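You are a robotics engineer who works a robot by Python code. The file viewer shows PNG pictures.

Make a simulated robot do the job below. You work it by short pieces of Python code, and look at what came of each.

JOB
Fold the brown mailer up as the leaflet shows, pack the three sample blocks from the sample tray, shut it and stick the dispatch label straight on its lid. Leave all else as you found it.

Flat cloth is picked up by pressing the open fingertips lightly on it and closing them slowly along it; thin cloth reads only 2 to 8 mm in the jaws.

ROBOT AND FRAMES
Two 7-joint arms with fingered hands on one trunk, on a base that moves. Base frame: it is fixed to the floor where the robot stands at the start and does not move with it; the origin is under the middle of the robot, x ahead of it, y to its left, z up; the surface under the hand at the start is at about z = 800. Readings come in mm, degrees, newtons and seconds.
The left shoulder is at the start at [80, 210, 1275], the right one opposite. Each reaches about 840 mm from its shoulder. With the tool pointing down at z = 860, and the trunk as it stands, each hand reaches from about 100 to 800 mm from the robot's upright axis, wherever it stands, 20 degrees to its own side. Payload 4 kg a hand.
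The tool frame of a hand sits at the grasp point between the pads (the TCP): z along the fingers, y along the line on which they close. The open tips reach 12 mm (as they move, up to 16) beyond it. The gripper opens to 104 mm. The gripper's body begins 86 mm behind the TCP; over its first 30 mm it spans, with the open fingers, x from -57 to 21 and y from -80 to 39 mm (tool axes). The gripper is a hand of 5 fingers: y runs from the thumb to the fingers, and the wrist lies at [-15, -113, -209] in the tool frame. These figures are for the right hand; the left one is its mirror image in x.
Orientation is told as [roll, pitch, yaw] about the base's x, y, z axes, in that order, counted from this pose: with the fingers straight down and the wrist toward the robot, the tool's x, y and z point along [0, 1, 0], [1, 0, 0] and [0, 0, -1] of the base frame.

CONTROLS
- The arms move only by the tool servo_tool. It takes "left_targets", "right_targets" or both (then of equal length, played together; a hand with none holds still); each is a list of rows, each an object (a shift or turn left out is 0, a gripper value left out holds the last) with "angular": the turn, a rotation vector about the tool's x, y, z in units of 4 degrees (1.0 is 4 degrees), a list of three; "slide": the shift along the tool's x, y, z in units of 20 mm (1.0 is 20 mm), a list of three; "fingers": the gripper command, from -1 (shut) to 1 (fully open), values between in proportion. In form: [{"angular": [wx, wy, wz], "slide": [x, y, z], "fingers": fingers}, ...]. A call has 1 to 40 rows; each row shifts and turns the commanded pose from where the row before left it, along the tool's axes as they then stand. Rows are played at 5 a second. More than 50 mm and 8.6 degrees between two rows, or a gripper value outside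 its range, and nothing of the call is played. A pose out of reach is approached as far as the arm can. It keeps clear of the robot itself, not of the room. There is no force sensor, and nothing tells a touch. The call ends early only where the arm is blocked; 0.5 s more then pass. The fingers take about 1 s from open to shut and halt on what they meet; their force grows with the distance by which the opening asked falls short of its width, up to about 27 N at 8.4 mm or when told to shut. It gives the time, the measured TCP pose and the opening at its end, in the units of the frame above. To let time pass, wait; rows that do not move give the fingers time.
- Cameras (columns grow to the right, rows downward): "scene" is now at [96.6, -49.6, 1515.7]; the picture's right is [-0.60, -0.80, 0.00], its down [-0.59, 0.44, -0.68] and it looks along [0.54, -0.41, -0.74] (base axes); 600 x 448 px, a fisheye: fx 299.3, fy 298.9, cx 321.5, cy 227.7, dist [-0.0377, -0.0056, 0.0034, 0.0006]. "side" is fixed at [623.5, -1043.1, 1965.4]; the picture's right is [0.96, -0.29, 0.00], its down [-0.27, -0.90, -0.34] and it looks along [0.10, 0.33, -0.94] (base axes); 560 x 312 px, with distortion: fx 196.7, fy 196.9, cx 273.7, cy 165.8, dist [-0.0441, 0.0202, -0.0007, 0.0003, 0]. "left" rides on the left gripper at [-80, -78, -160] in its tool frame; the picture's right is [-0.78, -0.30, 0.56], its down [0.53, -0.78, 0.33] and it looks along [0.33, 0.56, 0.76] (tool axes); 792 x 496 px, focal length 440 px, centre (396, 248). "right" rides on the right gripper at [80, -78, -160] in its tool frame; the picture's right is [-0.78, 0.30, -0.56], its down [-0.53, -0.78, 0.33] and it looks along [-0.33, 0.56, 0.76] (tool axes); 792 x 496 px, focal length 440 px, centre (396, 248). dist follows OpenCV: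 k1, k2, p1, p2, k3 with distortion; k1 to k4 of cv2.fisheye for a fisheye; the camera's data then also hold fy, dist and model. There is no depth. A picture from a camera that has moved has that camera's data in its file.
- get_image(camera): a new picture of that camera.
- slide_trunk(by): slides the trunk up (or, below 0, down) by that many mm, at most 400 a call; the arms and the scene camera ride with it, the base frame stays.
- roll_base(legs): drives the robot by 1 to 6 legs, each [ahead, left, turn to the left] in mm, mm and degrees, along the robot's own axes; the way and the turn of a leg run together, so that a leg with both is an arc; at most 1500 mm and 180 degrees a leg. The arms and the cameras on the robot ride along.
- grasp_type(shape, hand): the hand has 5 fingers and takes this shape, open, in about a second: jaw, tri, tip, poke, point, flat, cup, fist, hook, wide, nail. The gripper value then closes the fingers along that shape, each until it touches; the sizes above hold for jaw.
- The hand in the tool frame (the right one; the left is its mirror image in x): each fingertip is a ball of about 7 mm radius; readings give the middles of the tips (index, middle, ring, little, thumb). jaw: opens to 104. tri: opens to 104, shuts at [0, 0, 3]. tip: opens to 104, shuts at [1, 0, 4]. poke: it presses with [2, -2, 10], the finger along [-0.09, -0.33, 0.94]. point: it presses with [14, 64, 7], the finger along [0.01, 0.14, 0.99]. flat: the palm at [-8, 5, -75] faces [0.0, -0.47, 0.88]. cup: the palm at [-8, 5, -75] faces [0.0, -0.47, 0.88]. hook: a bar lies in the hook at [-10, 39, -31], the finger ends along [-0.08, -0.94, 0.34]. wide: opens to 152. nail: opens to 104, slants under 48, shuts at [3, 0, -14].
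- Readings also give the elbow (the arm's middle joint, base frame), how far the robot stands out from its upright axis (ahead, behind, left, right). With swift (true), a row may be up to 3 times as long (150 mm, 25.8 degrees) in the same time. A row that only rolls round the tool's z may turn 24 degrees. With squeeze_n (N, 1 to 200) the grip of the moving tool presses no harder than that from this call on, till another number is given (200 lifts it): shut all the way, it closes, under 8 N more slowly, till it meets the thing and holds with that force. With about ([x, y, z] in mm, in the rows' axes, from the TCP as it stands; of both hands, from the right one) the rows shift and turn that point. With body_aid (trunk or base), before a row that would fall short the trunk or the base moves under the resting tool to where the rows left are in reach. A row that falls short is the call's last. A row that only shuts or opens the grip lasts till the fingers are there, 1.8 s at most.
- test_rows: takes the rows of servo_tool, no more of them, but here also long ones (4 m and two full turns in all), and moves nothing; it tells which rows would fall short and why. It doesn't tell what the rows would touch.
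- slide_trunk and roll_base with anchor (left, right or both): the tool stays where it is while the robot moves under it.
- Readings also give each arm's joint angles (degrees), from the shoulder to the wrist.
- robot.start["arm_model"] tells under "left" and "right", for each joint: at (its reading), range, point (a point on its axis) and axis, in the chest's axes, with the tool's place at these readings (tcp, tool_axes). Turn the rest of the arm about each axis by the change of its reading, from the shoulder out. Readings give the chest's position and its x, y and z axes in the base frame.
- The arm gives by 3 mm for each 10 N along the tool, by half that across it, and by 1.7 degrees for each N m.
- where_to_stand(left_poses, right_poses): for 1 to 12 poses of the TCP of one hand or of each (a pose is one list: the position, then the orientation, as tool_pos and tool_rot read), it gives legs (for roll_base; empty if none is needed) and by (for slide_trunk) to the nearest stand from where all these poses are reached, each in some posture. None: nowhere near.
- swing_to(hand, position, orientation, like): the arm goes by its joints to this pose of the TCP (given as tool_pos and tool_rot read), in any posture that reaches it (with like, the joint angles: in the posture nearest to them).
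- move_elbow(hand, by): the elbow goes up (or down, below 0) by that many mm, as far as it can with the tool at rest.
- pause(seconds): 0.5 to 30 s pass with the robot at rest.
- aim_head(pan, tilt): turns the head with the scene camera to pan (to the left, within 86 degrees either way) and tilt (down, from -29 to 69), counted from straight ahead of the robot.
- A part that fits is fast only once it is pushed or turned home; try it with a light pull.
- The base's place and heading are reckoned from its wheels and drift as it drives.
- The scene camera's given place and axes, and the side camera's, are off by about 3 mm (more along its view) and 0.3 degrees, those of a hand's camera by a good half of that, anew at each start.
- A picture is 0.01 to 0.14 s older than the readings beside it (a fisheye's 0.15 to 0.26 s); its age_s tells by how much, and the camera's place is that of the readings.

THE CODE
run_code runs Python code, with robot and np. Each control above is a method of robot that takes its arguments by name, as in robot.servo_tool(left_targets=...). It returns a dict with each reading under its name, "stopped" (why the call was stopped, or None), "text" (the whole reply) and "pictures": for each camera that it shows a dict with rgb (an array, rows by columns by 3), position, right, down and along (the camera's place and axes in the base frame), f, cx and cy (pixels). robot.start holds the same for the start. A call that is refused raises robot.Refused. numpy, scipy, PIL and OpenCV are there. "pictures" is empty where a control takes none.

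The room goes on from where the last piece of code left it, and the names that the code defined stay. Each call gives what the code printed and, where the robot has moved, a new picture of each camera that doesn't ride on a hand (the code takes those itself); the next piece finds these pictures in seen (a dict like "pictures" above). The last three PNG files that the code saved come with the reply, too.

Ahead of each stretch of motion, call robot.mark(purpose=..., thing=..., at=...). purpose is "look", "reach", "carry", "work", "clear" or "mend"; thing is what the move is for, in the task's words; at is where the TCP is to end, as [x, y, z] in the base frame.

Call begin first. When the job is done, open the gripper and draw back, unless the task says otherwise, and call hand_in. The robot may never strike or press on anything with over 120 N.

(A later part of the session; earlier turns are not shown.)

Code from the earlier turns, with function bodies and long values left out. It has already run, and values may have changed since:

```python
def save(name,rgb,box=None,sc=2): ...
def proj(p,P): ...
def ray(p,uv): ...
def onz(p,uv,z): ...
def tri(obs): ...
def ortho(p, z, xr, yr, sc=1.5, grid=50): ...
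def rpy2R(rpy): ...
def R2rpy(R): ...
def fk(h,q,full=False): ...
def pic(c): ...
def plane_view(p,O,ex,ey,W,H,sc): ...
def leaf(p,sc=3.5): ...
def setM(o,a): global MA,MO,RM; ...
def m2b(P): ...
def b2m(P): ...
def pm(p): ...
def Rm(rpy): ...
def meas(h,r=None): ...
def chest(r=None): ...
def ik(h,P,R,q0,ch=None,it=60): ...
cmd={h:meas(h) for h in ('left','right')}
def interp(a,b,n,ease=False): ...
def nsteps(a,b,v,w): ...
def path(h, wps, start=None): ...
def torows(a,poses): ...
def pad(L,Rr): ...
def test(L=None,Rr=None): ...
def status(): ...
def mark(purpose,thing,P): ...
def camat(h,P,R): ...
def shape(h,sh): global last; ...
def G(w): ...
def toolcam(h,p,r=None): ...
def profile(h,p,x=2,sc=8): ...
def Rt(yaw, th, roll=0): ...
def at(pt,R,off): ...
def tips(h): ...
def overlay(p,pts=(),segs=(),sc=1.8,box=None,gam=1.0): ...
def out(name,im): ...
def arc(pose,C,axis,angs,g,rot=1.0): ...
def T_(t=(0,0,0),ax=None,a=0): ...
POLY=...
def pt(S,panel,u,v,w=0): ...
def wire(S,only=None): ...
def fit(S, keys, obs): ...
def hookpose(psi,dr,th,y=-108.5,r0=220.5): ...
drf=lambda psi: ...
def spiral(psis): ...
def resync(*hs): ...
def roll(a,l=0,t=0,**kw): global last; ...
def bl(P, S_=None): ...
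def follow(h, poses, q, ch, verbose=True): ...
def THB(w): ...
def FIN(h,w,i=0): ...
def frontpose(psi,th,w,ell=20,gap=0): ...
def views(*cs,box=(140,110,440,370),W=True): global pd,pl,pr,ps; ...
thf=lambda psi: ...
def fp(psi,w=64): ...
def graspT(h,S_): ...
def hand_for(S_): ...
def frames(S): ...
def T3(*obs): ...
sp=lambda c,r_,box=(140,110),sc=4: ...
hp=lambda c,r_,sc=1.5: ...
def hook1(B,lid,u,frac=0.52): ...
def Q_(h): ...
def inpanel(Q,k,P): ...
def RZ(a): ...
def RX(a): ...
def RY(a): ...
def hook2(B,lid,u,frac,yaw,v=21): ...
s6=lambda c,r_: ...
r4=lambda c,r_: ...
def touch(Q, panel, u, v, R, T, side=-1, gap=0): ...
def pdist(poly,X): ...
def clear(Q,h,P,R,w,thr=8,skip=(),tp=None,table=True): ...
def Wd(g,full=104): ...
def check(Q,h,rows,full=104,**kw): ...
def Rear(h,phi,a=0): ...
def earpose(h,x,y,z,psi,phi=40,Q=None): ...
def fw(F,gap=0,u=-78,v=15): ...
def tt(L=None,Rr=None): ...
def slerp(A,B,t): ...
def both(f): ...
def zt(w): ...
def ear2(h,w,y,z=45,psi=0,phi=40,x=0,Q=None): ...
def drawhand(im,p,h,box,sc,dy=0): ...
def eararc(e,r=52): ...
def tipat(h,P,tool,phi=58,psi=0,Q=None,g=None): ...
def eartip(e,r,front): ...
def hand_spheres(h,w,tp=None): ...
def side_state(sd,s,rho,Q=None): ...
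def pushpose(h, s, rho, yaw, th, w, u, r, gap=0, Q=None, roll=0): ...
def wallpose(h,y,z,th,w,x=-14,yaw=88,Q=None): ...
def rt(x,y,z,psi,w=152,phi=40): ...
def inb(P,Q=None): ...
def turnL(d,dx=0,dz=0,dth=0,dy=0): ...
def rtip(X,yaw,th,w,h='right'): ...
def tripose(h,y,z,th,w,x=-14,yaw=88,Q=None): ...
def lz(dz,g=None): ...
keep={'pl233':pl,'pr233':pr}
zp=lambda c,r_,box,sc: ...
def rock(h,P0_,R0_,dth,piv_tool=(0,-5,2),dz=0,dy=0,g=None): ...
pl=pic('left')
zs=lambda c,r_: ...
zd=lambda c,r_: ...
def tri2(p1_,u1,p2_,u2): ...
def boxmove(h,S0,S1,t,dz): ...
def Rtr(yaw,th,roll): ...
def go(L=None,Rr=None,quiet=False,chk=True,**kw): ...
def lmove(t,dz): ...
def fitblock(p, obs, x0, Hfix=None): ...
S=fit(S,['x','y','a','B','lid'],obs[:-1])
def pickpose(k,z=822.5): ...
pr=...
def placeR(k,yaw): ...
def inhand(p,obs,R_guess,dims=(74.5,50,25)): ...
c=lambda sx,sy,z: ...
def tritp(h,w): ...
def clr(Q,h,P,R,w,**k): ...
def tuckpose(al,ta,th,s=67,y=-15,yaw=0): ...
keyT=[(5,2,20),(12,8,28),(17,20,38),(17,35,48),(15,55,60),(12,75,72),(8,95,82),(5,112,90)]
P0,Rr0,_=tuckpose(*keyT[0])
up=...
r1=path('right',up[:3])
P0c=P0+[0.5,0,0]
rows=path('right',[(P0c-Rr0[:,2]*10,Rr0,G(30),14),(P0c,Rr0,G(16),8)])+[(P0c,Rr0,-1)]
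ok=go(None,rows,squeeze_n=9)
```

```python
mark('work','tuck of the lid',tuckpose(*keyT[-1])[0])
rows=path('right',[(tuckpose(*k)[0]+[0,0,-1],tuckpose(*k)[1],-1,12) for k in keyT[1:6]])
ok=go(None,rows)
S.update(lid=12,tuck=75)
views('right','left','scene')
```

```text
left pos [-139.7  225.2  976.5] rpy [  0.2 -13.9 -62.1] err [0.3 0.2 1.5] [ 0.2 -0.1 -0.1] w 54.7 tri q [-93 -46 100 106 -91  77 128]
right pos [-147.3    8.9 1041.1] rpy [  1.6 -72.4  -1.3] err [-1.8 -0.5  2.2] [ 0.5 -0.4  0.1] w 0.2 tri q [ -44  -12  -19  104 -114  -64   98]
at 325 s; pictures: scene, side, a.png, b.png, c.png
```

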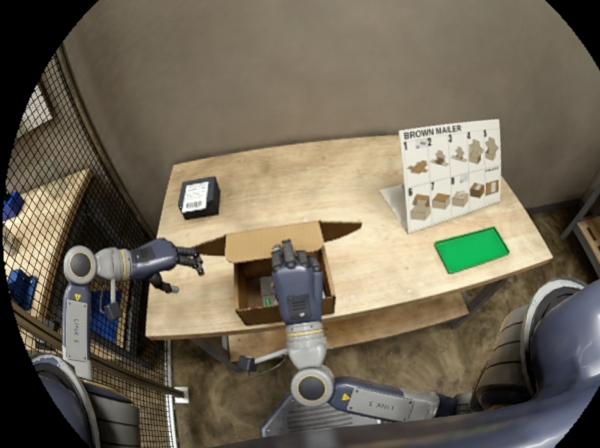

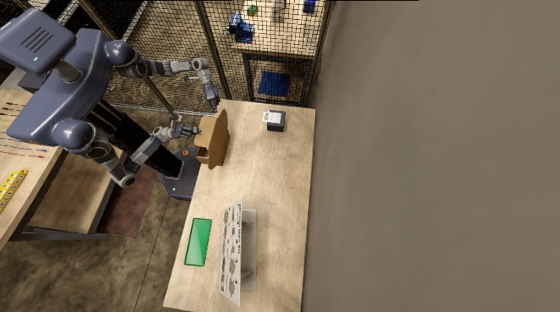

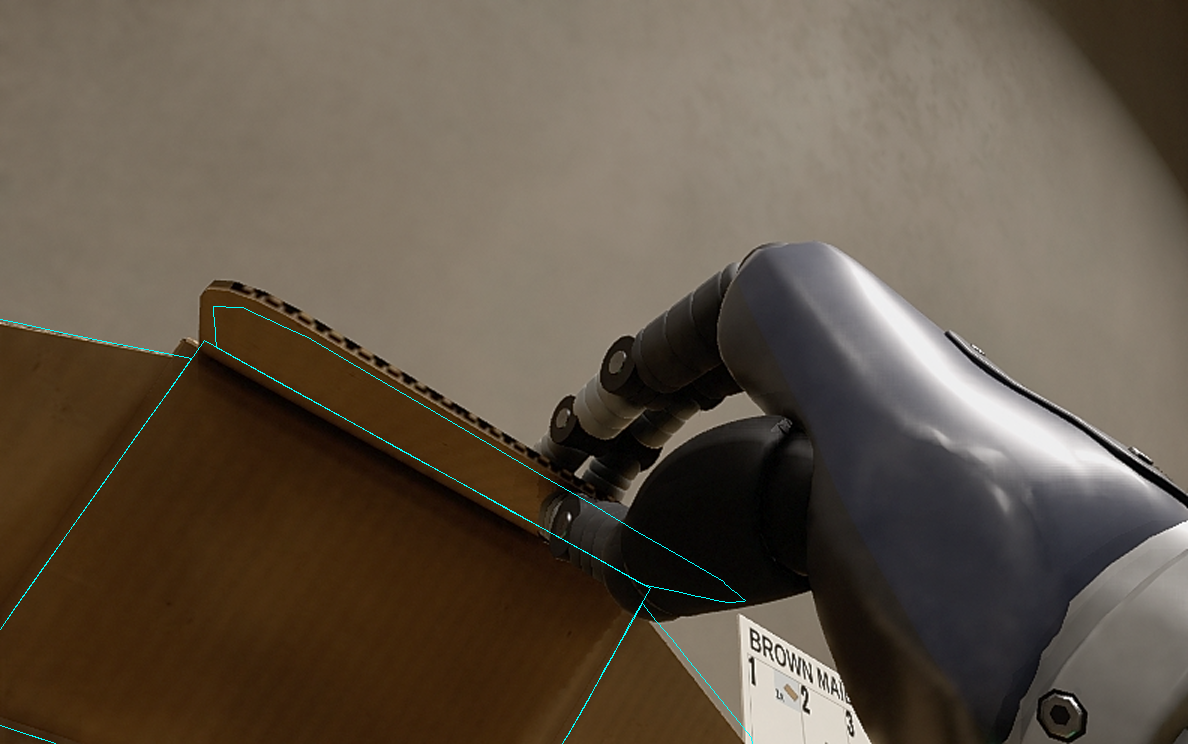

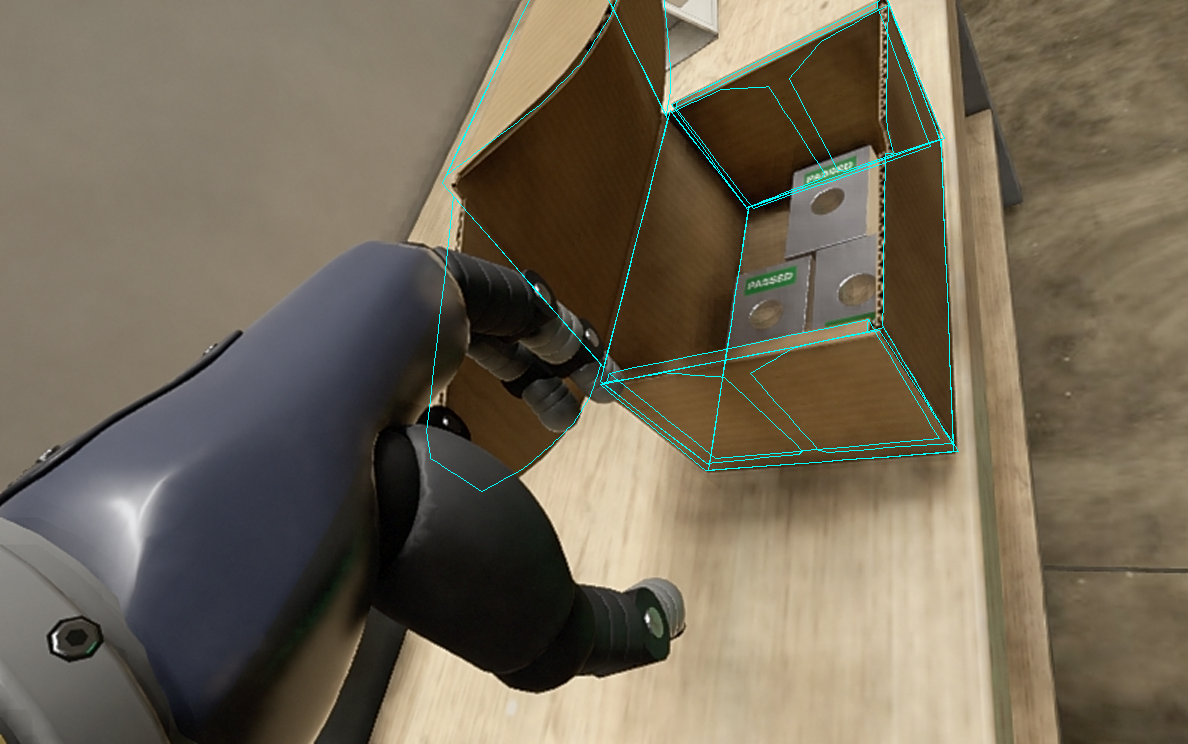

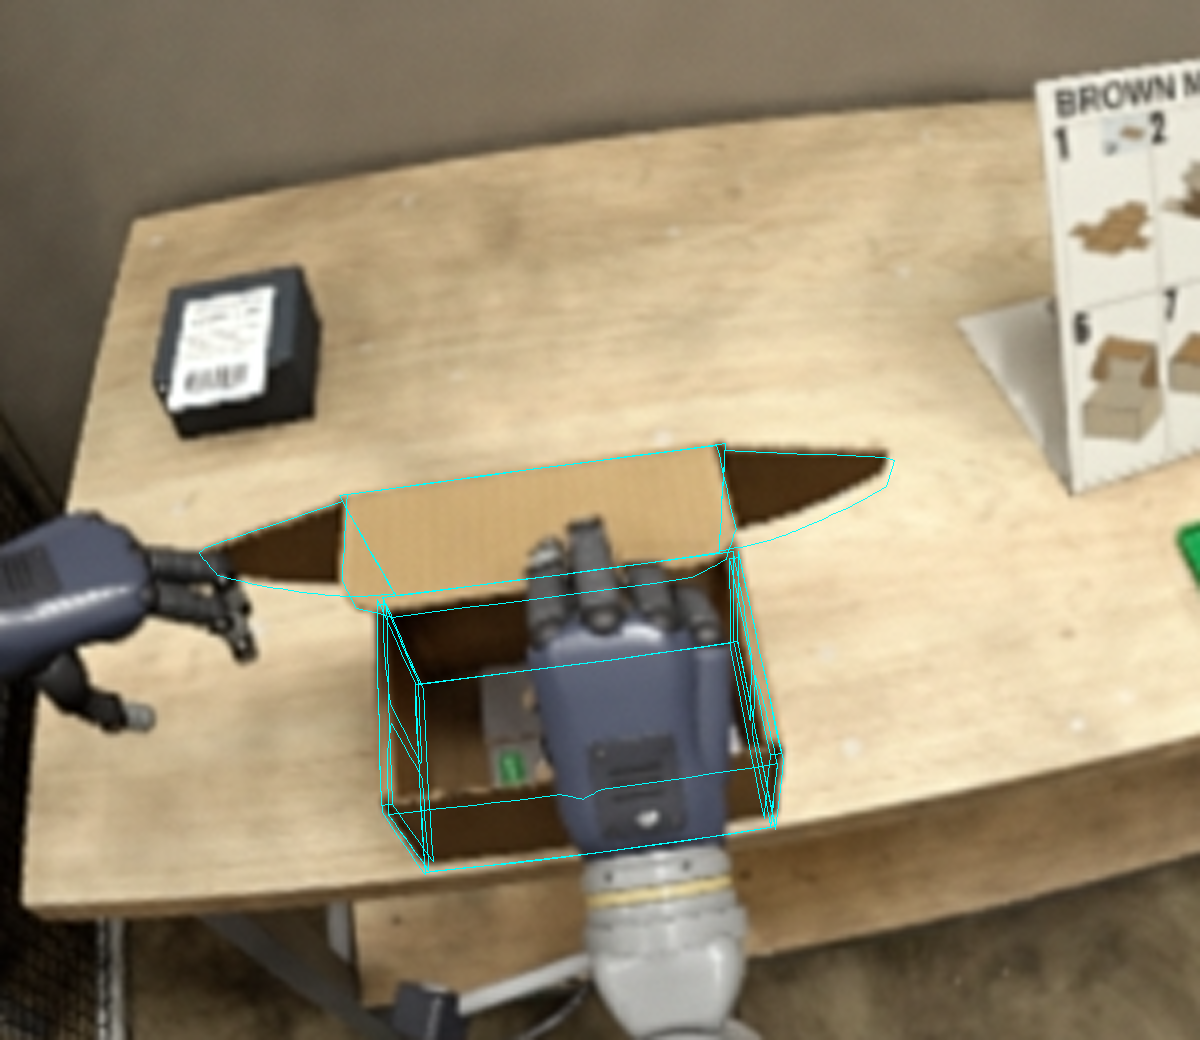

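```python
kk=[(9,95,82),(6,113,90)]
rows=path('right',[(tuckpose(*k)[0]+[1,0,-2.5],tuckpose(*k)[1],-1,12) for k in kk])
ok=go(None,rows)
S.update(lid=6,tuck=113)
views('right','left','scene')
```

```text
left pos [-139.5  225.4  976.4] rpy [  0.2 -13.9 -62.1] err [0.5 0.4 1.4] [ 0.2 -0.1 -0.1] w 54.7 tri q [-93 -46 100 106 -91  77 128]
right pos [-126.1   10.1 1007.3] rpy [ 152.2  -89.2 -151.9] err [-2.1  0.6  5.6] [ 0.4 -0.7  0.2] w 0.1 tri q [ -44   -6  -11   79 -139  -76  126]
at 326 s; pictures: scene, side, a.png, b.png, c.png
```

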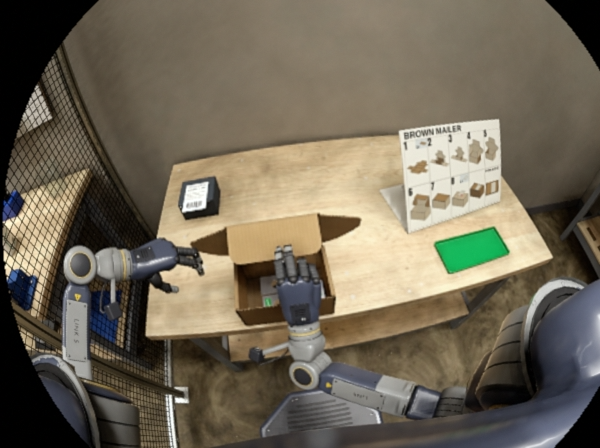

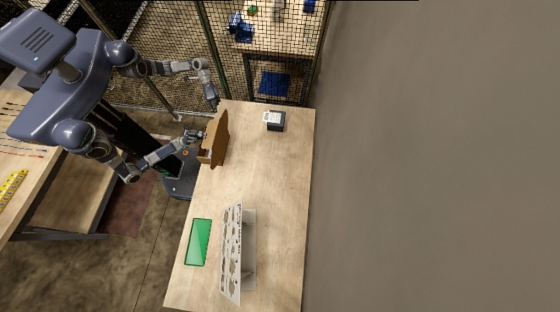

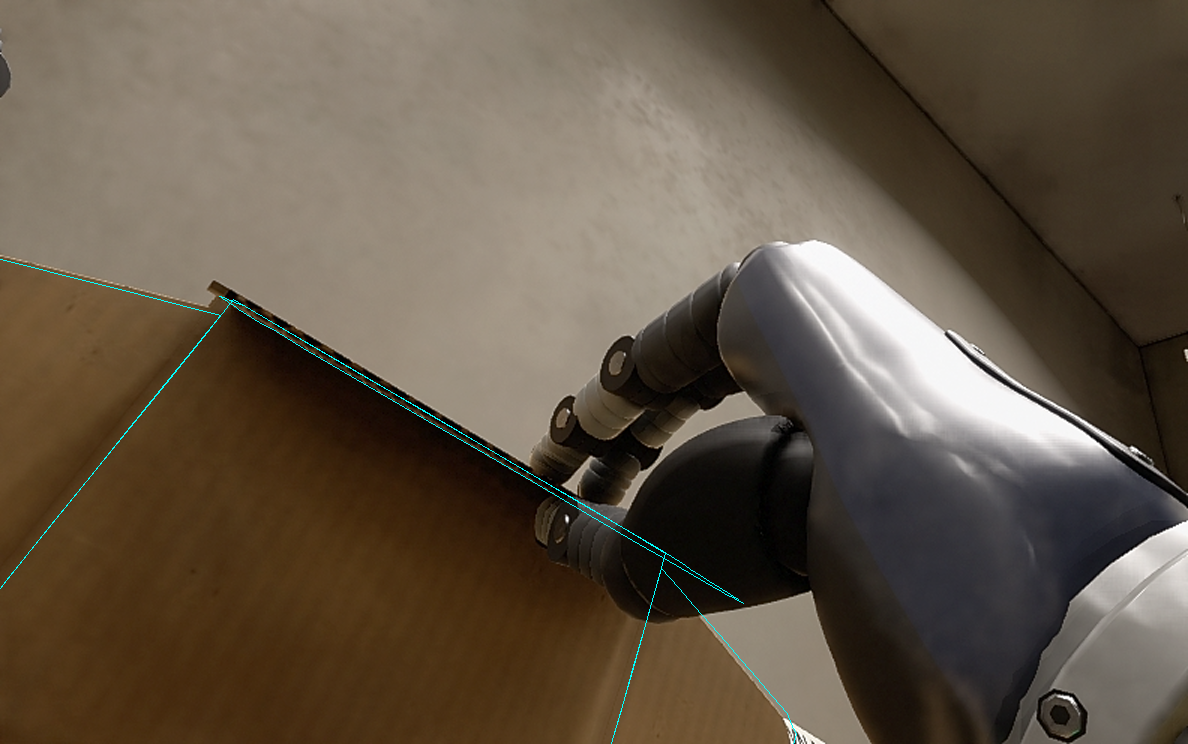

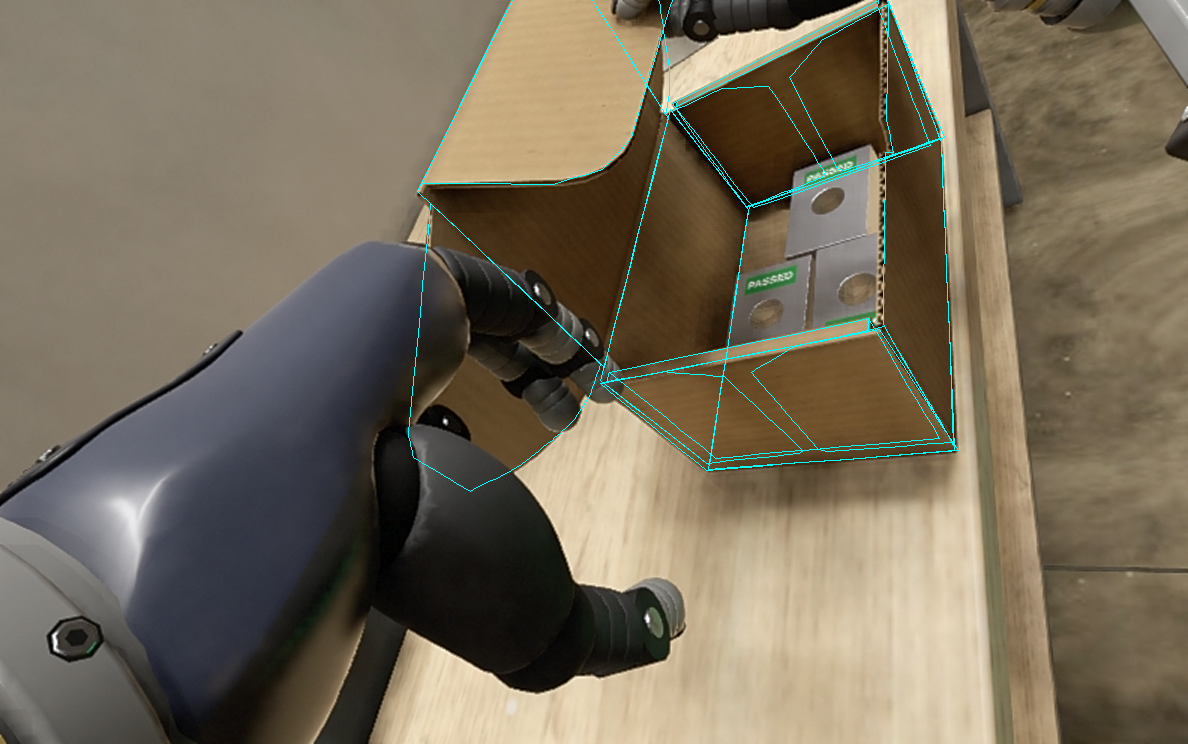

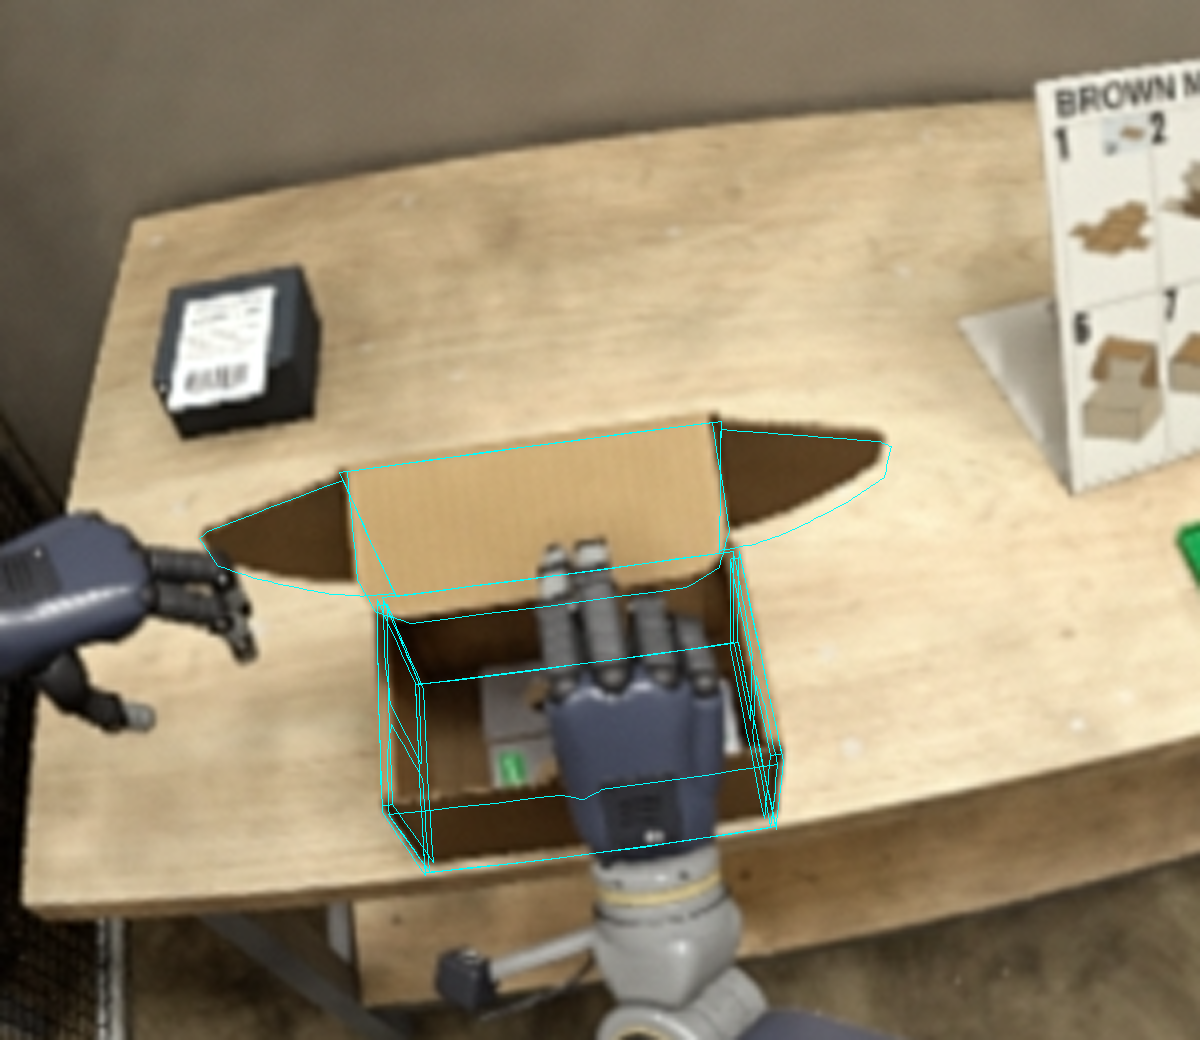

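```python
def nrm(Q,k): return frames(Q)[k][:3,2]
print(nrm(dict(S,dL=0),'dL').round(2),nrm(dict(S,dR=0),'dR').round(2),nrm(S,'lid').round(2))
def flappose(h,al,d,u,v,yaw,th,w,ro=0,gap=0,tk=76):
    sg=1 if h=='left' else -1; k='dL' if h=='left' else 'dR'
    Q=dict(S,lid=al,tuck=tk,dL=d,dR=d); R=Rt(S['a']-sg*yaw,th,-sg*ro)
    c=pt(Q,k,u,sg*v,-(8.3+gap)); return at(c,R,tritp(h,w)[0]),R,Q
def clr2(Q,h,P,R,w):
    sp_,nm=hand_spheres(h,w,tritp(h,w)); X=P+sp_[:,:3]@R.T; fr=frames(Q); best=(99,)
    m=np.ones(len(nm),bool); m[[9,10,11]]=False
    for k,pl_ in POLY.items():
        Ti=np.linalg.inv(fr[k]); d=pdist(pl_,X@Ti[:3,:3].T+Ti[:3,3])-sp_[:,3]-1
        if k in('dL','dR'): d=np.where(m,d,99)
        i=d.argmin()
        if d[i]<best[0]: best=(round(float(d[i]),1),k,nm[i],int(i))
    return best
stages=[(5,0,72,72),(5,25,72,70),(5,50,78,64),(5,75,85,55),(5,98,88,50),(25,96,88,50),(48,95,88,50)]
for st in stages:
    res=[]
    for yaw in (15,30,45,60):
        for th in (10,25,40,55):
            for w in (0,20,50,80):
              for ro in (-15,0,15):
                P,R,Q=flappose('left',*st,yaw,th,w,ro); res.append((clr2(Q,'left',P,R,w),yaw,th,w,ro))
    res.sort(key=lambda r:-r[0][0]); print(st,res[:3]); print('   45:',[(r[0][0],r[0][2],r[2],r[3]) for r in res if r[1]==45 and r[4]==0])
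```

```text
[-1.   -0.   -0.07] [-1.   -0.   -0.07] [-1.   -0.   -0.07]
(5, 0, 72, 72) [((8.9, 'dL', 'middle', 23), 30, 10, 20, 15), ((8.8, 'dL', 'middle', 23), 30, 10, 20, 0), ((8.8, 'dL', 'index', 7), 30, 10, 50, 15)]
   45: [(7.5, 'index', 10, 20), (5.1, 'index', 10, 50), (3.8, 'index', 25, 20), (1.4, 'index', 10, 80), (0.1, 'index', 25, 50), (-1.3, 'index', 40, 20), (-3.4, 'index', 25, 80), (-4.7, 'index', 40, 50), (-5.9, 'index', 55, 20), (-6.9, 'thumb', 55, 0), (-7.4, 'index', 40, 80), (-8.3, 'thumb', 10, 0), (-8.3, 'thumb', 40, 0), (-8.4, 'index', 55, 50), (-8.6, 'thumb', 25, 0), (-9.1, 'index', 55, 80)]
(5, 25, 72, 70) [((8.5, 'dL', 'index', 7), 15, 10, 50, 15), ((7.7, 'dL', 'index', 7), 30, 10, 50, 15), ((7.6, 'dL', 'thumb', 48), 15, 10, 20, 0)]
   45: [(3.2, 'index', 10, 20), (1.9, 'index', 10, 50), (1.3, 'index', 25, 20), (0.1, 'index', 10, 80), (-0.5, 'index', 25, 50), (-1.2, 'thumb', 25, 0), (-1.2, 'index', 40, 20), (-1.4, 'thumb', 40, 0), (-1.5, 'thumb', 10, 0), (-2.1, 'index', 25, 80), (-2.3, 'index', 55, 0), (-2.8, 'index', 40, 50), (-3.4, 'index', 55, 20), (-4.4, 'index', 40, 80), (-5.2, 'index', 55, 50), (-7.2, 'index', 55, 80)]
(5, 50, 78, 64) [((7.9, 'dL', 'index', 7), 60, 55, 80, 15), ((6.7, 'dL', 'index', 7), 15, 10, 50, 15), ((6.3, 'dL', 'index', 7), 60, 40, 80, 15)]
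   45: [(0.1, 'index', 55, 80), (-0.2, 'index', 40, 80), (-0.2, 'index', 55, 50), (-0.5, 'index', 55, 20), (-0.6, 'index', 40, 50), (-0.6, 'index', 55, 0), (-0.7, 'index', 25, 80), (-0.9, 'index', 40, 20), (-1.1, 'index', 25, 50), (-1.1, 'index', 40, 0), (-1.2, 'index', 10, 80), (-1.7, 'index', 25, 20), (-2.0, 'index', 10, 50), (-2.1, 'index', 25, 0), (-2.5, 'index', 10, 20), (-3.4, 'index', 10, 0)]
(5, 75, 85, 55) [((9.3, 'dL', 'middle', 23), 60, 55, 80, 15), ((9.0, 'dL', 'index', 7), 45, 55, 80, 15), ((7.6, 'dL', 'index', 7), 60, 55, 50, 15)]
   45: [(4.9, 'index', 55, 80), (3.0, 'index', 55, 50), (2.6, 'index', 40, 80), (1.2, 'index', 55, 20), (0.4, 'index', 40, 50), (0.1, 'index', 55, 0), (-0.2, 'index', 25, 80), (-1.7, 'index', 40, 20), (-2.5, 'index', 25, 50), (-2.9, 'index', 40, 0), (-3.2, 'index', 10, 80), (-4.4, 'index', 25, 20), (-5.2, 'index', 10, 50), (-5.6, 'index', 25, 0), (-8.2, 'index', 10, 20), (-9.9, 'index', 10, 0)]
(5, 98, 88, 50) [((9.7, 'dL', 'index', 7), 30, 55, 80, 15), ((8.2, 'dL', 'index', 7), 45, 55, 80, 0), ((7.4, 'dL', 'index', 7), 60, 55, 80, -15)]
   45: [(8.2, 'index', 55, 80), (5.2, 'index', 55, 50), (4.5, 'index', 40, 80), (2.4, 'index', 55, 20), (1.1, 'index', 40, 50), (0.7, 'index', 55, 0), (0.2, 'index', 25, 80), (-2.1, 'index', 40, 20), (-3.4, 'index', 25, 50), (-4.0, 'index', 40, 0), (-4.5, 'index', 10, 80), (-6.7, 'index', 25, 20), (-7.8, 'index', 10, 50), (-8.6, 'index', 25, 0), (-11.3, 'index', 10, 20), (-11.4, 'index', 10, 0)]
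(25, 96, 88, 50) [((8.8, 'dL', 'index', 7), 30, 55, 80, 15), ((8.1, 'dL', 'middle', 23), 45, 55, 80, 15), ((7.3, 'dL', 'index', 7), 45, 55, 80, 0)]
   45: [(7.3, 'index', 55, 80), (4.1, 'index', 55, 50), (3.3, 'index', 40, 80), (1.2, 'index', 55, 20), (-0.0, 'index', 40, 50), (-0.6, 'index', 55, 0), (-1.0, 'index', 25, 80), (-3.0, 'index', 40, 20), (-4.2, 'index', 25, 50), (-4.9, 'index', 40, 0), (-5.3, 'index', 10, 80), (-7.8, 'index', 25, 20), (-9.4, 'index', 10, 20), (-9.4, 'index', 10, 50), (-9.6, 'index', 25, 0), (-10.2, 'middle', 10, 0)]
(48, 95, 88, 50) [((8.6, 'dL', 'middle', 23), 45, 55, 80, 15), ((8.2, 'dL', 'index', 7), 30, 55, 80, 15), ((7.9, 'dL', 'middle', 23), 60, 55, 80, 0)]
   45: [(6.5, 'index', 55, 80), (3.5, 'index', 55, 50), (2.6, 'index', 40, 80), (0.6, 'index', 55, 20), (-0.5, 'index', 40, 50), (-1.1, 'index', 55, 0), (-1.5, 'index', 25, 80), (-3.5, 'index', 40, 20), (-4.6, 'index', 25, 50), (-5.4, 'index', 40, 0), (-6.0, 'index', 10, 80), (-9.2, 'index', 25, 0), (-9.5, 'index', 10, 20), (-9.9, 'index', 10, 50), (-10.1, 'middle', 10, 0), (-10.2, 'index', 25, 20)]
at 326 s; pictures: none, as the robot has not moved
```

```python
for yaw in (10,20,30):
  for ro in (15,25,35):
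    for w in (30,50):
        print(yaw,ro,w,[[clr2(Q,'left',P,R,w)[0] for th in (10,25,40) for P,R,Q in [flappose('left',*st,yaw,th,w,ro)]] for st in stages])
status()
```

```text
10 15 30 [[3.7, 4.8, -1.3], [10.1, 6.4, 0.9], [7.9, 5.3, 2.9], [3.8, 3.4, 3.0], [-0.8, 0.7, 2.4], [-1.0, 0.3, 1.7], [-1.0, 0.1, -1.1]]
10 15 50 [[3.7, 2.2, -4.5], [8.6, 4.1, -1.6], [7.1, 4.6, 1.9], [4.0, 3.6, 3.2], [0.3, 1.9, 3.7], [0.0, 1.4, 2.8], [-0.1, 1.0, 2.3]]
10 25 30 [[3.8, 5.6, 0.1], [9.8, 8.2, 3.8], [8.5, 4.7, 3.5], [6.5, 5.2, 4.9], [1.7, 3.1, 4.7], [1.6, 2.8, 4.1], [1.7, -0.4, -1.7]]
10 25 50 [[3.8, 3.4, -3.0], [9.8, 6.5, 1.4], [9.7, 7.3, 4.7], [6.9, 6.5, 6.1], [3.0, 4.5, 6.1], [2.8, 4.1, 5.5], [2.8, 3.8, 3.3]]
10 35 30 [[3.9, 6.3, 1.8], [9.2, 10.0, 6.1], [8.4, 4.3, 3.5], [6.1, 4.5, 4.4], [4.0, 5.3, 6.8], [4.0, 5.1, 6.3], [4.1, -1.1, -2.4]]
10 35 50 [[3.9, 4.8, -1.3], [9.2, 8.5, 4.5], [12.1, 9.9, 7.5], [9.6, 9.3, 8.8], [5.5, 6.9, 8.4], [5.4, 6.6, 7.5], [5.5, 6.4, 2.2]]
20 15 30 [[6.4, 6.1, -0.3], [9.7, 6.3, 1.9], [6.6, 4.9, 3.1], [2.0, 2.5, 2.9], [-2.8, -0.4, 2.1], [-2.9, -0.8, 1.4], [-2.9, -1.0, 1.0]]
20 15 50 [[6.4, 3.1, -3.2], [8.3, 4.7, -0.1], [6.2, 4.4, 2.6], [2.6, 3.1, 3.6], [-1.3, 1.1, 3.8], [-1.5, 0.6, 2.9], [-1.6, 0.3, 2.5]]
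20 25 30 [[6.4, 7.4, 1.7], [11.6, 8.4, 4.8], [8.7, 5.1, 4.6], [4.6, 5.1, 5.6], [-0.5, 1.8, 4.2], [-0.5, 1.5, 3.6], [-0.4, 1.3, 3.3]]
20 25 50 [[6.4, 5.0, -1.2], [10.5, 7.1, 3.3], [8.9, 7.3, 5.6], [5.5, 6.0, 6.4], [1.2, 3.5, 5.9], [1.1, 3.1, 5.3], [1.1, 2.9, 4.9]]
20 35 30 [[6.1, 8.5, 3.9], [10.9, 10.5, 7.1], [8.3, 4.4, 4.5], [7.1, 7.5, 7.9], [1.6, 3.7, 5.9], [1.7, 3.5, 5.5], [1.8, 3.4, 2.8]]
20 35 50 [[6.1, 6.7, 1.1], [10.9, 9.4, 6.0], [11.5, 10.0, 8.4], [8.2, 8.6, 9.0], [3.5, 5.6, 7.9], [3.5, 5.4, 7.4], [3.5, 5.2, 7.1]]
30 15 30 [[8.9, 6.4, 0.7], [8.7, 6.0, 2.9], [5.0, 4.2, 3.3], [0.1, 1.4, 2.8], [-4.6, -1.6, 1.7], [-5.2, -2.0, 1.1], [-5.5, -2.2, 0.7]]
30 15 50 [[8.8, 3.9, -1.9], [7.7, 4.8, 1.3], [5.0, 4.2, 3.2], [1.1, 2.5, 3.9], [-2.8, 0.3, 3.7], [-3.1, -0.2, 3.0], [-3.2, -0.4, 2.5]]
30 25 30 [[8.7, 8.0, 3.2], [11.0, 8.4, 5.5], [7.6, 6.9, 6.0], [2.6, 3.9, 5.2], [-2.6, 0.3, 3.4], [-2.6, 0.0, 3.0], [-2.6, -0.1, 2.7]]
30 25 50 [[8.7, 6.2, 0.7], [10.2, 7.4, 4.5], [7.9, 7.1, 6.2], [3.9, 5.2, 6.5], [-0.6, 2.4, 5.5], [-0.8, 2.0, 5.0], [-0.8, 1.8, 4.6]]
30 35 30 [[8.2, 9.7, 5.6], [12.2, 10.7, 7.9], [10.1, 7.2, 7.2], [5.0, 6.1, 7.4], [-0.8, 1.9, 4.9], [-0.7, 1.7, 4.5], [-0.6, 1.7, 4.3]]
30 35 50 [[8.2, 8.0, 3.5], [12.2, 10.0, 7.2], [10.6, 9.8, 9.0], [6.4, 7.6, 8.9], [1.4, 4.1, 7.1], [1.3, 3.9, 6.7], [1.4, 3.8, 6.4]]
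left pos [-139.5  225.4  976.4] rpy [  0.2 -13.9 -62.1] err [0.5 0.4 1.4] [ 0.2 -0.1 -0.1] w 54.7 tri q [-93 -46 100 106 -91  77 128]
right pos [-126.1   10.1 1007.3] rpy [ 152.2  -89.2 -151.9] err [-2.1  0.6  5.6] [ 0.4 -0.7  0.2] w 0.1 tri q [ -44   -6  -11   79 -139  -76  126]
at 326 s; pictures: none, as the robot has not moved
```

```python
FY,FT,FW,FR=20,25,45,32
fp=lambda h,st,gap=0: flappose(h,*st,FY,FT,FW,FR,gap)
Q0=dict(S,lid=5,tuck=76,dL=0,dR=0)
PL0,RL,_=fp('left',(5,0,72,72),12); PR0,RR,_=fp('right',(5,0,72,72),12)
print(PL0.round(),PR0.round())
a1=tuckpose(6,95,84); a2=tuckpose(6,80,78)
relR=[(a1[0],a1[1],G(10),14),(a2[0]+[-12,0,0],a2[1],G(32),14),(a2[0]+[-45,-15,4],Rt(3,72,3),G(40),25)]
appR=[((-165,-90,1055),Rt(10,50,18),G(FW),35),((-105,-165,1040),RR,G(FW),35),(PR0+[2,-22,40],RR,G(FW),30),(PR0,RR,G(FW),18)]
appL=[((-115,240,1015),slerp(cmd['left'][1],RL,0.6),G(FW),25),(PL0+[-25,30,55],RL,G(FW),25),(PL0+[2,22,40],RL,G(FW),25),(PL0,RL,G(FW),18)]
rR=path('right',relR+appR); rL=path('left',appL)
for P,R,g in rR[5:]: print('R',P.round(),clr(Q0,'right',P,R,Wd(g),thr=14))
for P,R,g in rL: print('L',P.round(),clr(Q0,'left',P,R,Wd(g),thr=14))
stg=[(5,0,72,72),(5,25,72,70),(5,50,78,64),(5,75,85,55),(5,98,88,50),(25,96,88,50),(48,95,88,50)]
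fL=path('left',[(fp('left',s)[0],RL,G(FW),15) for s in stg],start=rL[-1]); fR=path('right',[(fp('right',s)[0],RR,G(FW),15) for s in stg],start=rR[-1])
print(tt(rL,None),'|',tt(None,rR),'|',tt(rL+fL,None),'|',tt(None,rR+fR),len(rL),len(rR),len(fL))
```

```text
[-59. 211. 963.] [ -58. -162.  963.]
R [-177.   -6. 1046.] {}
R [-174.  -27. 1049.] {}
R [-171.  -48. 1051.] {}
R [-168.  -69. 1053.] {}
R [-165.  -90. 1055.] {}
R [-153. -105. 1052.] {}
R [-141. -120. 1049.] {}
R [-129. -135. 1046.] {}
R [-117. -150. 1043.] {}
R [-105. -165. 1040.] {}
R [ -89. -171. 1028.] {}
R [ -73. -178. 1016.] {}
R [ -56. -184. 1003.] {}
R [ -57. -177.  990.] {}
R [ -58. -170.  977.] {'dR': ('index', 14)}
R [ -58. -162.  963.] {'dR': ('index', 12)}
L [-134.  229.  985.] {}
L [-128.  232.  995.] {}
L [-121.  236. 1005.] {}
L [-115.  240. 1015.] {}
L [-105.  240. 1016.] {}
L [ -94.  241. 1017.] {}
L [ -84.  241. 1018.] {}
L [ -70.  237. 1011.] {}
L [ -57.  233. 1003.] {}
L [-58. 226. 990.] {}
L [-58. 219. 977.] {'dL': ('index', 14)}
L [-59. 211. 963.] {'dL': ('index', 12)}
every row is in reach | every row is in reach | every row is in reach | every row is in reach 12 21 16
at 326 s; pictures: scene, side
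```

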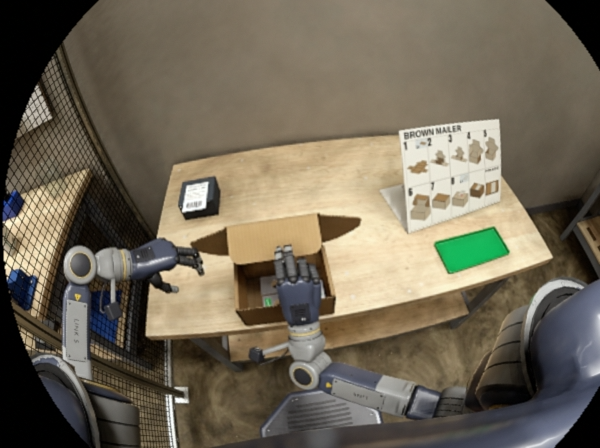

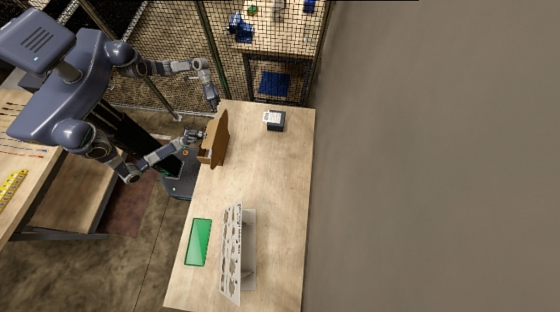

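```python
mark('clear','tuck of the lid',relR[-1][0])
ok=go(None,path('right',relR),quiet=True)
if ok:
    mark('reach','dust flaps',PR0)
    rR=path('right',appR[:3]); rL=path('left',appL[:3])
    ok=go(rL,rR)
S.update(lid=5,tuck=76)
views('right','left','scene')
```

```text
left pos [ -56.3  232.1 1003.4] rpy [-31.5 -24.6 -20.4] err [ 0.7 -1.2 -0.1] [ 0.6  0.2 -0.3] w 45.1 tri q [-98 -40 108  94 -86  62 152]
right pos [ -55.7 -183.2 1003.3] rpy [ 32.2 -25.1  20.1] err [ 0.6  0.9 -0.2] [ 0.2 -0.   0.1] w 45.3 tri q [   9   17   23  100 -120   91  148]
at 332 s; pictures: scene, side, a.png, b.png, c.png
```

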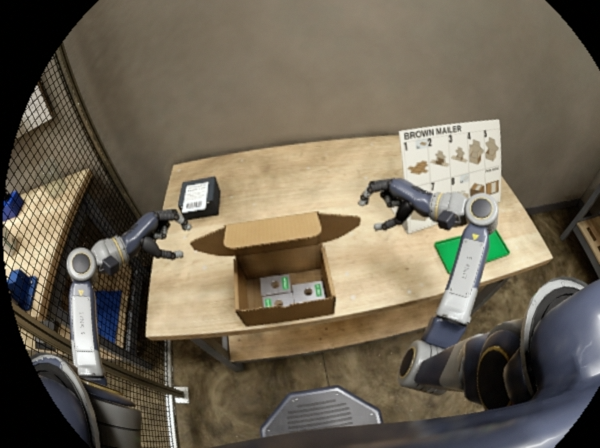

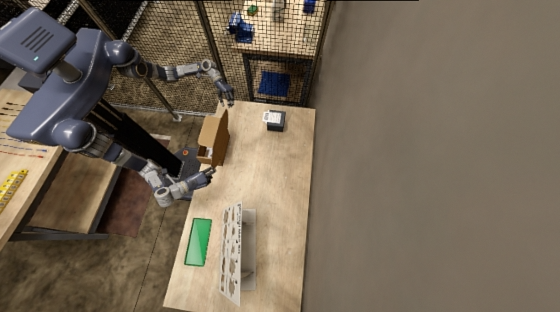

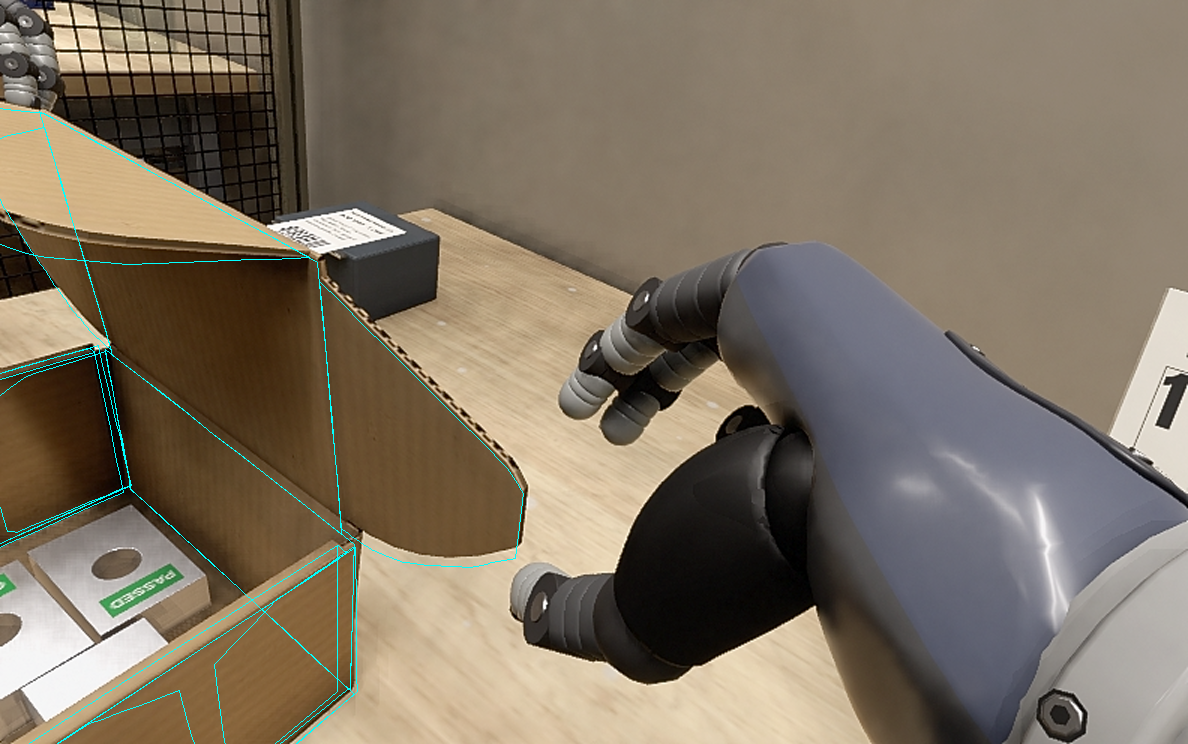

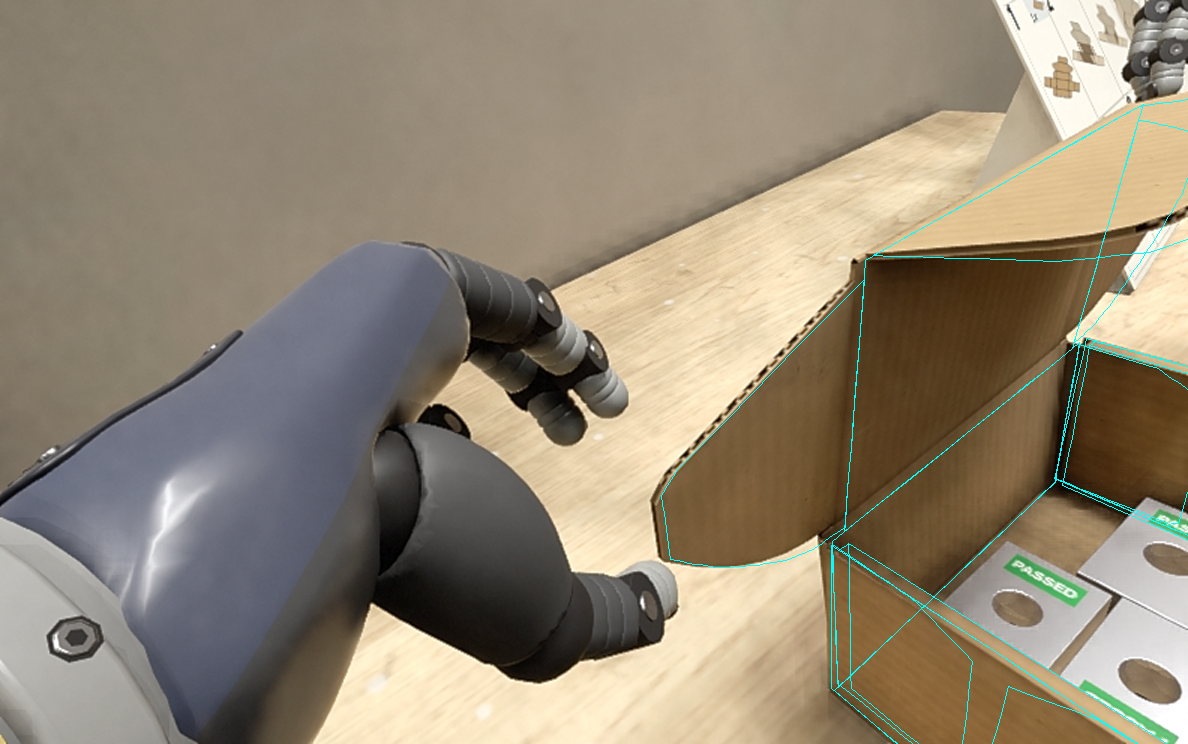

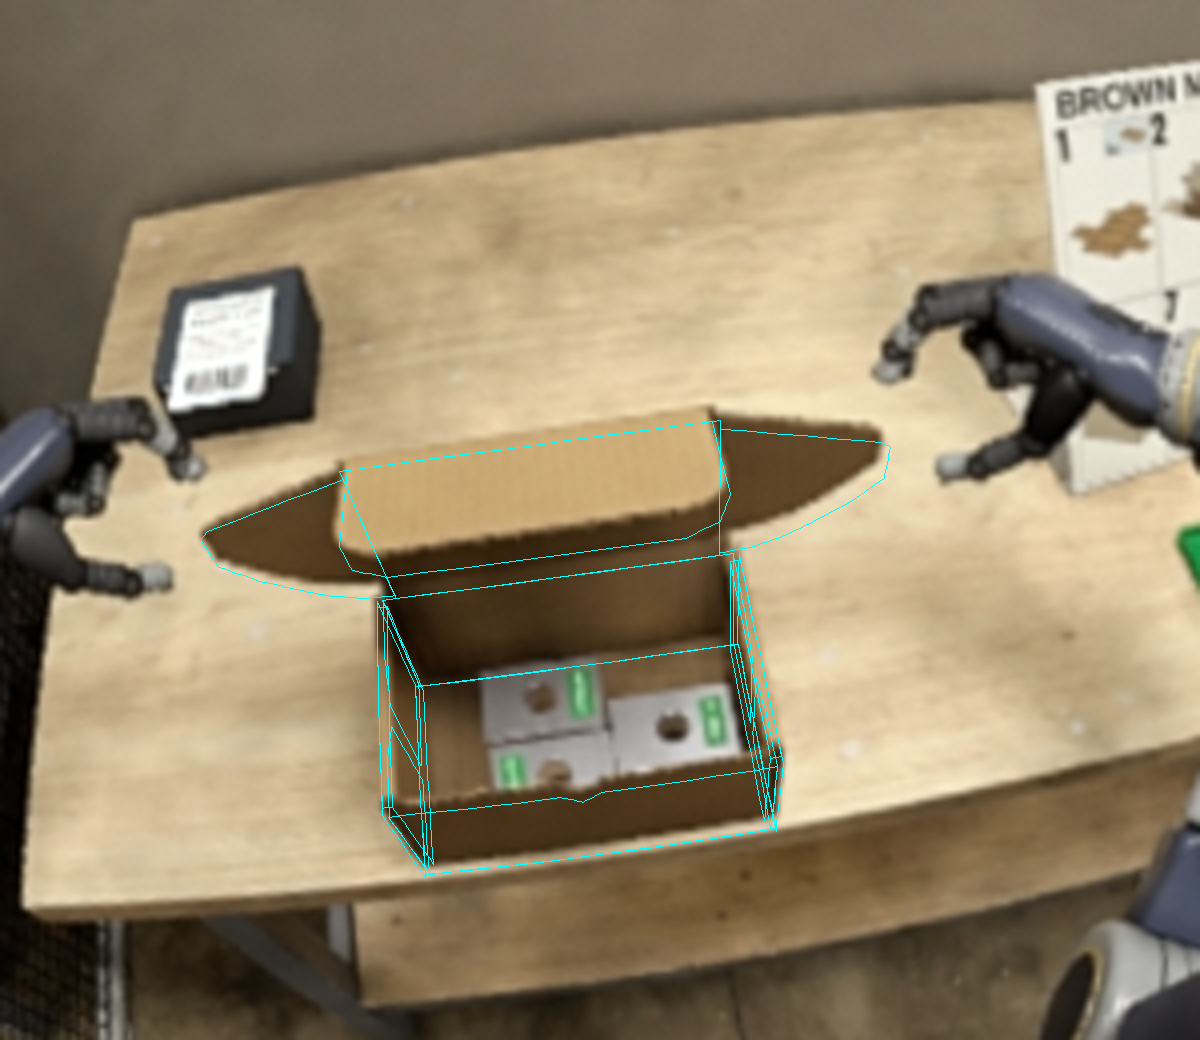

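```python
S.update(lid=4.5,tuck=69)
stg=[(5,0,72,72),(6,12,72,71),(7,25,72,70),(7,38,75,67),(7,50,78,64),(7,63,82,60),(7,75,85,55),(7,87,87,52),(7,98,88,50)]
def frow(h,s,gap=0): P,R,Q=fp(h,s,gap); return (P,R,G(FW))
aL=path('left',appL[3:]); aR=path('right',appR[3:])
sL_=[frow('left',s) for s in stg]; sR_=[frow('right',s) for s in stg]
sL_=path('left',[(*r,11) for r in sL_],start=aL[-1]); sR_=path('right',[(*r,11) for r in sR_],start=aR[-1])
print(len(sL_),len(sR_))
ok=go(aL,aR,quiet=True)
mark('work','dust flaps',sL_[-1][0])
n=len(sL_); lag=6
Lr=sL_; Rr_=[aR[-1]]*lag+sR_[:n-lag]
if ok: ok=go(Lr,Rr_)
S.update(dL=98,dR=55,lid=7)
views('right','left','scene')
```

```text
17 17
left pos [-132.1  139.6  973.4] rpy [-31.5 -24.6 -20.4] err [ 1.4 -0.9 -0.4] [ 0.6  0.2 -0.3] w 45.1 tri q [ -62  -20   74  114 -105   64  153]
right pos [-127.2 -132.2  966.4] rpy [ 32.3 -25.2  19.8] err [ 1.1 -0.8  0.2] [ 0.3 -0.1 -0.2] w 44.4 tri q [   4   -4   20  113 -115   79  146]
at 338 s; pictures: scene, side, a.png, b.png, c.png
```

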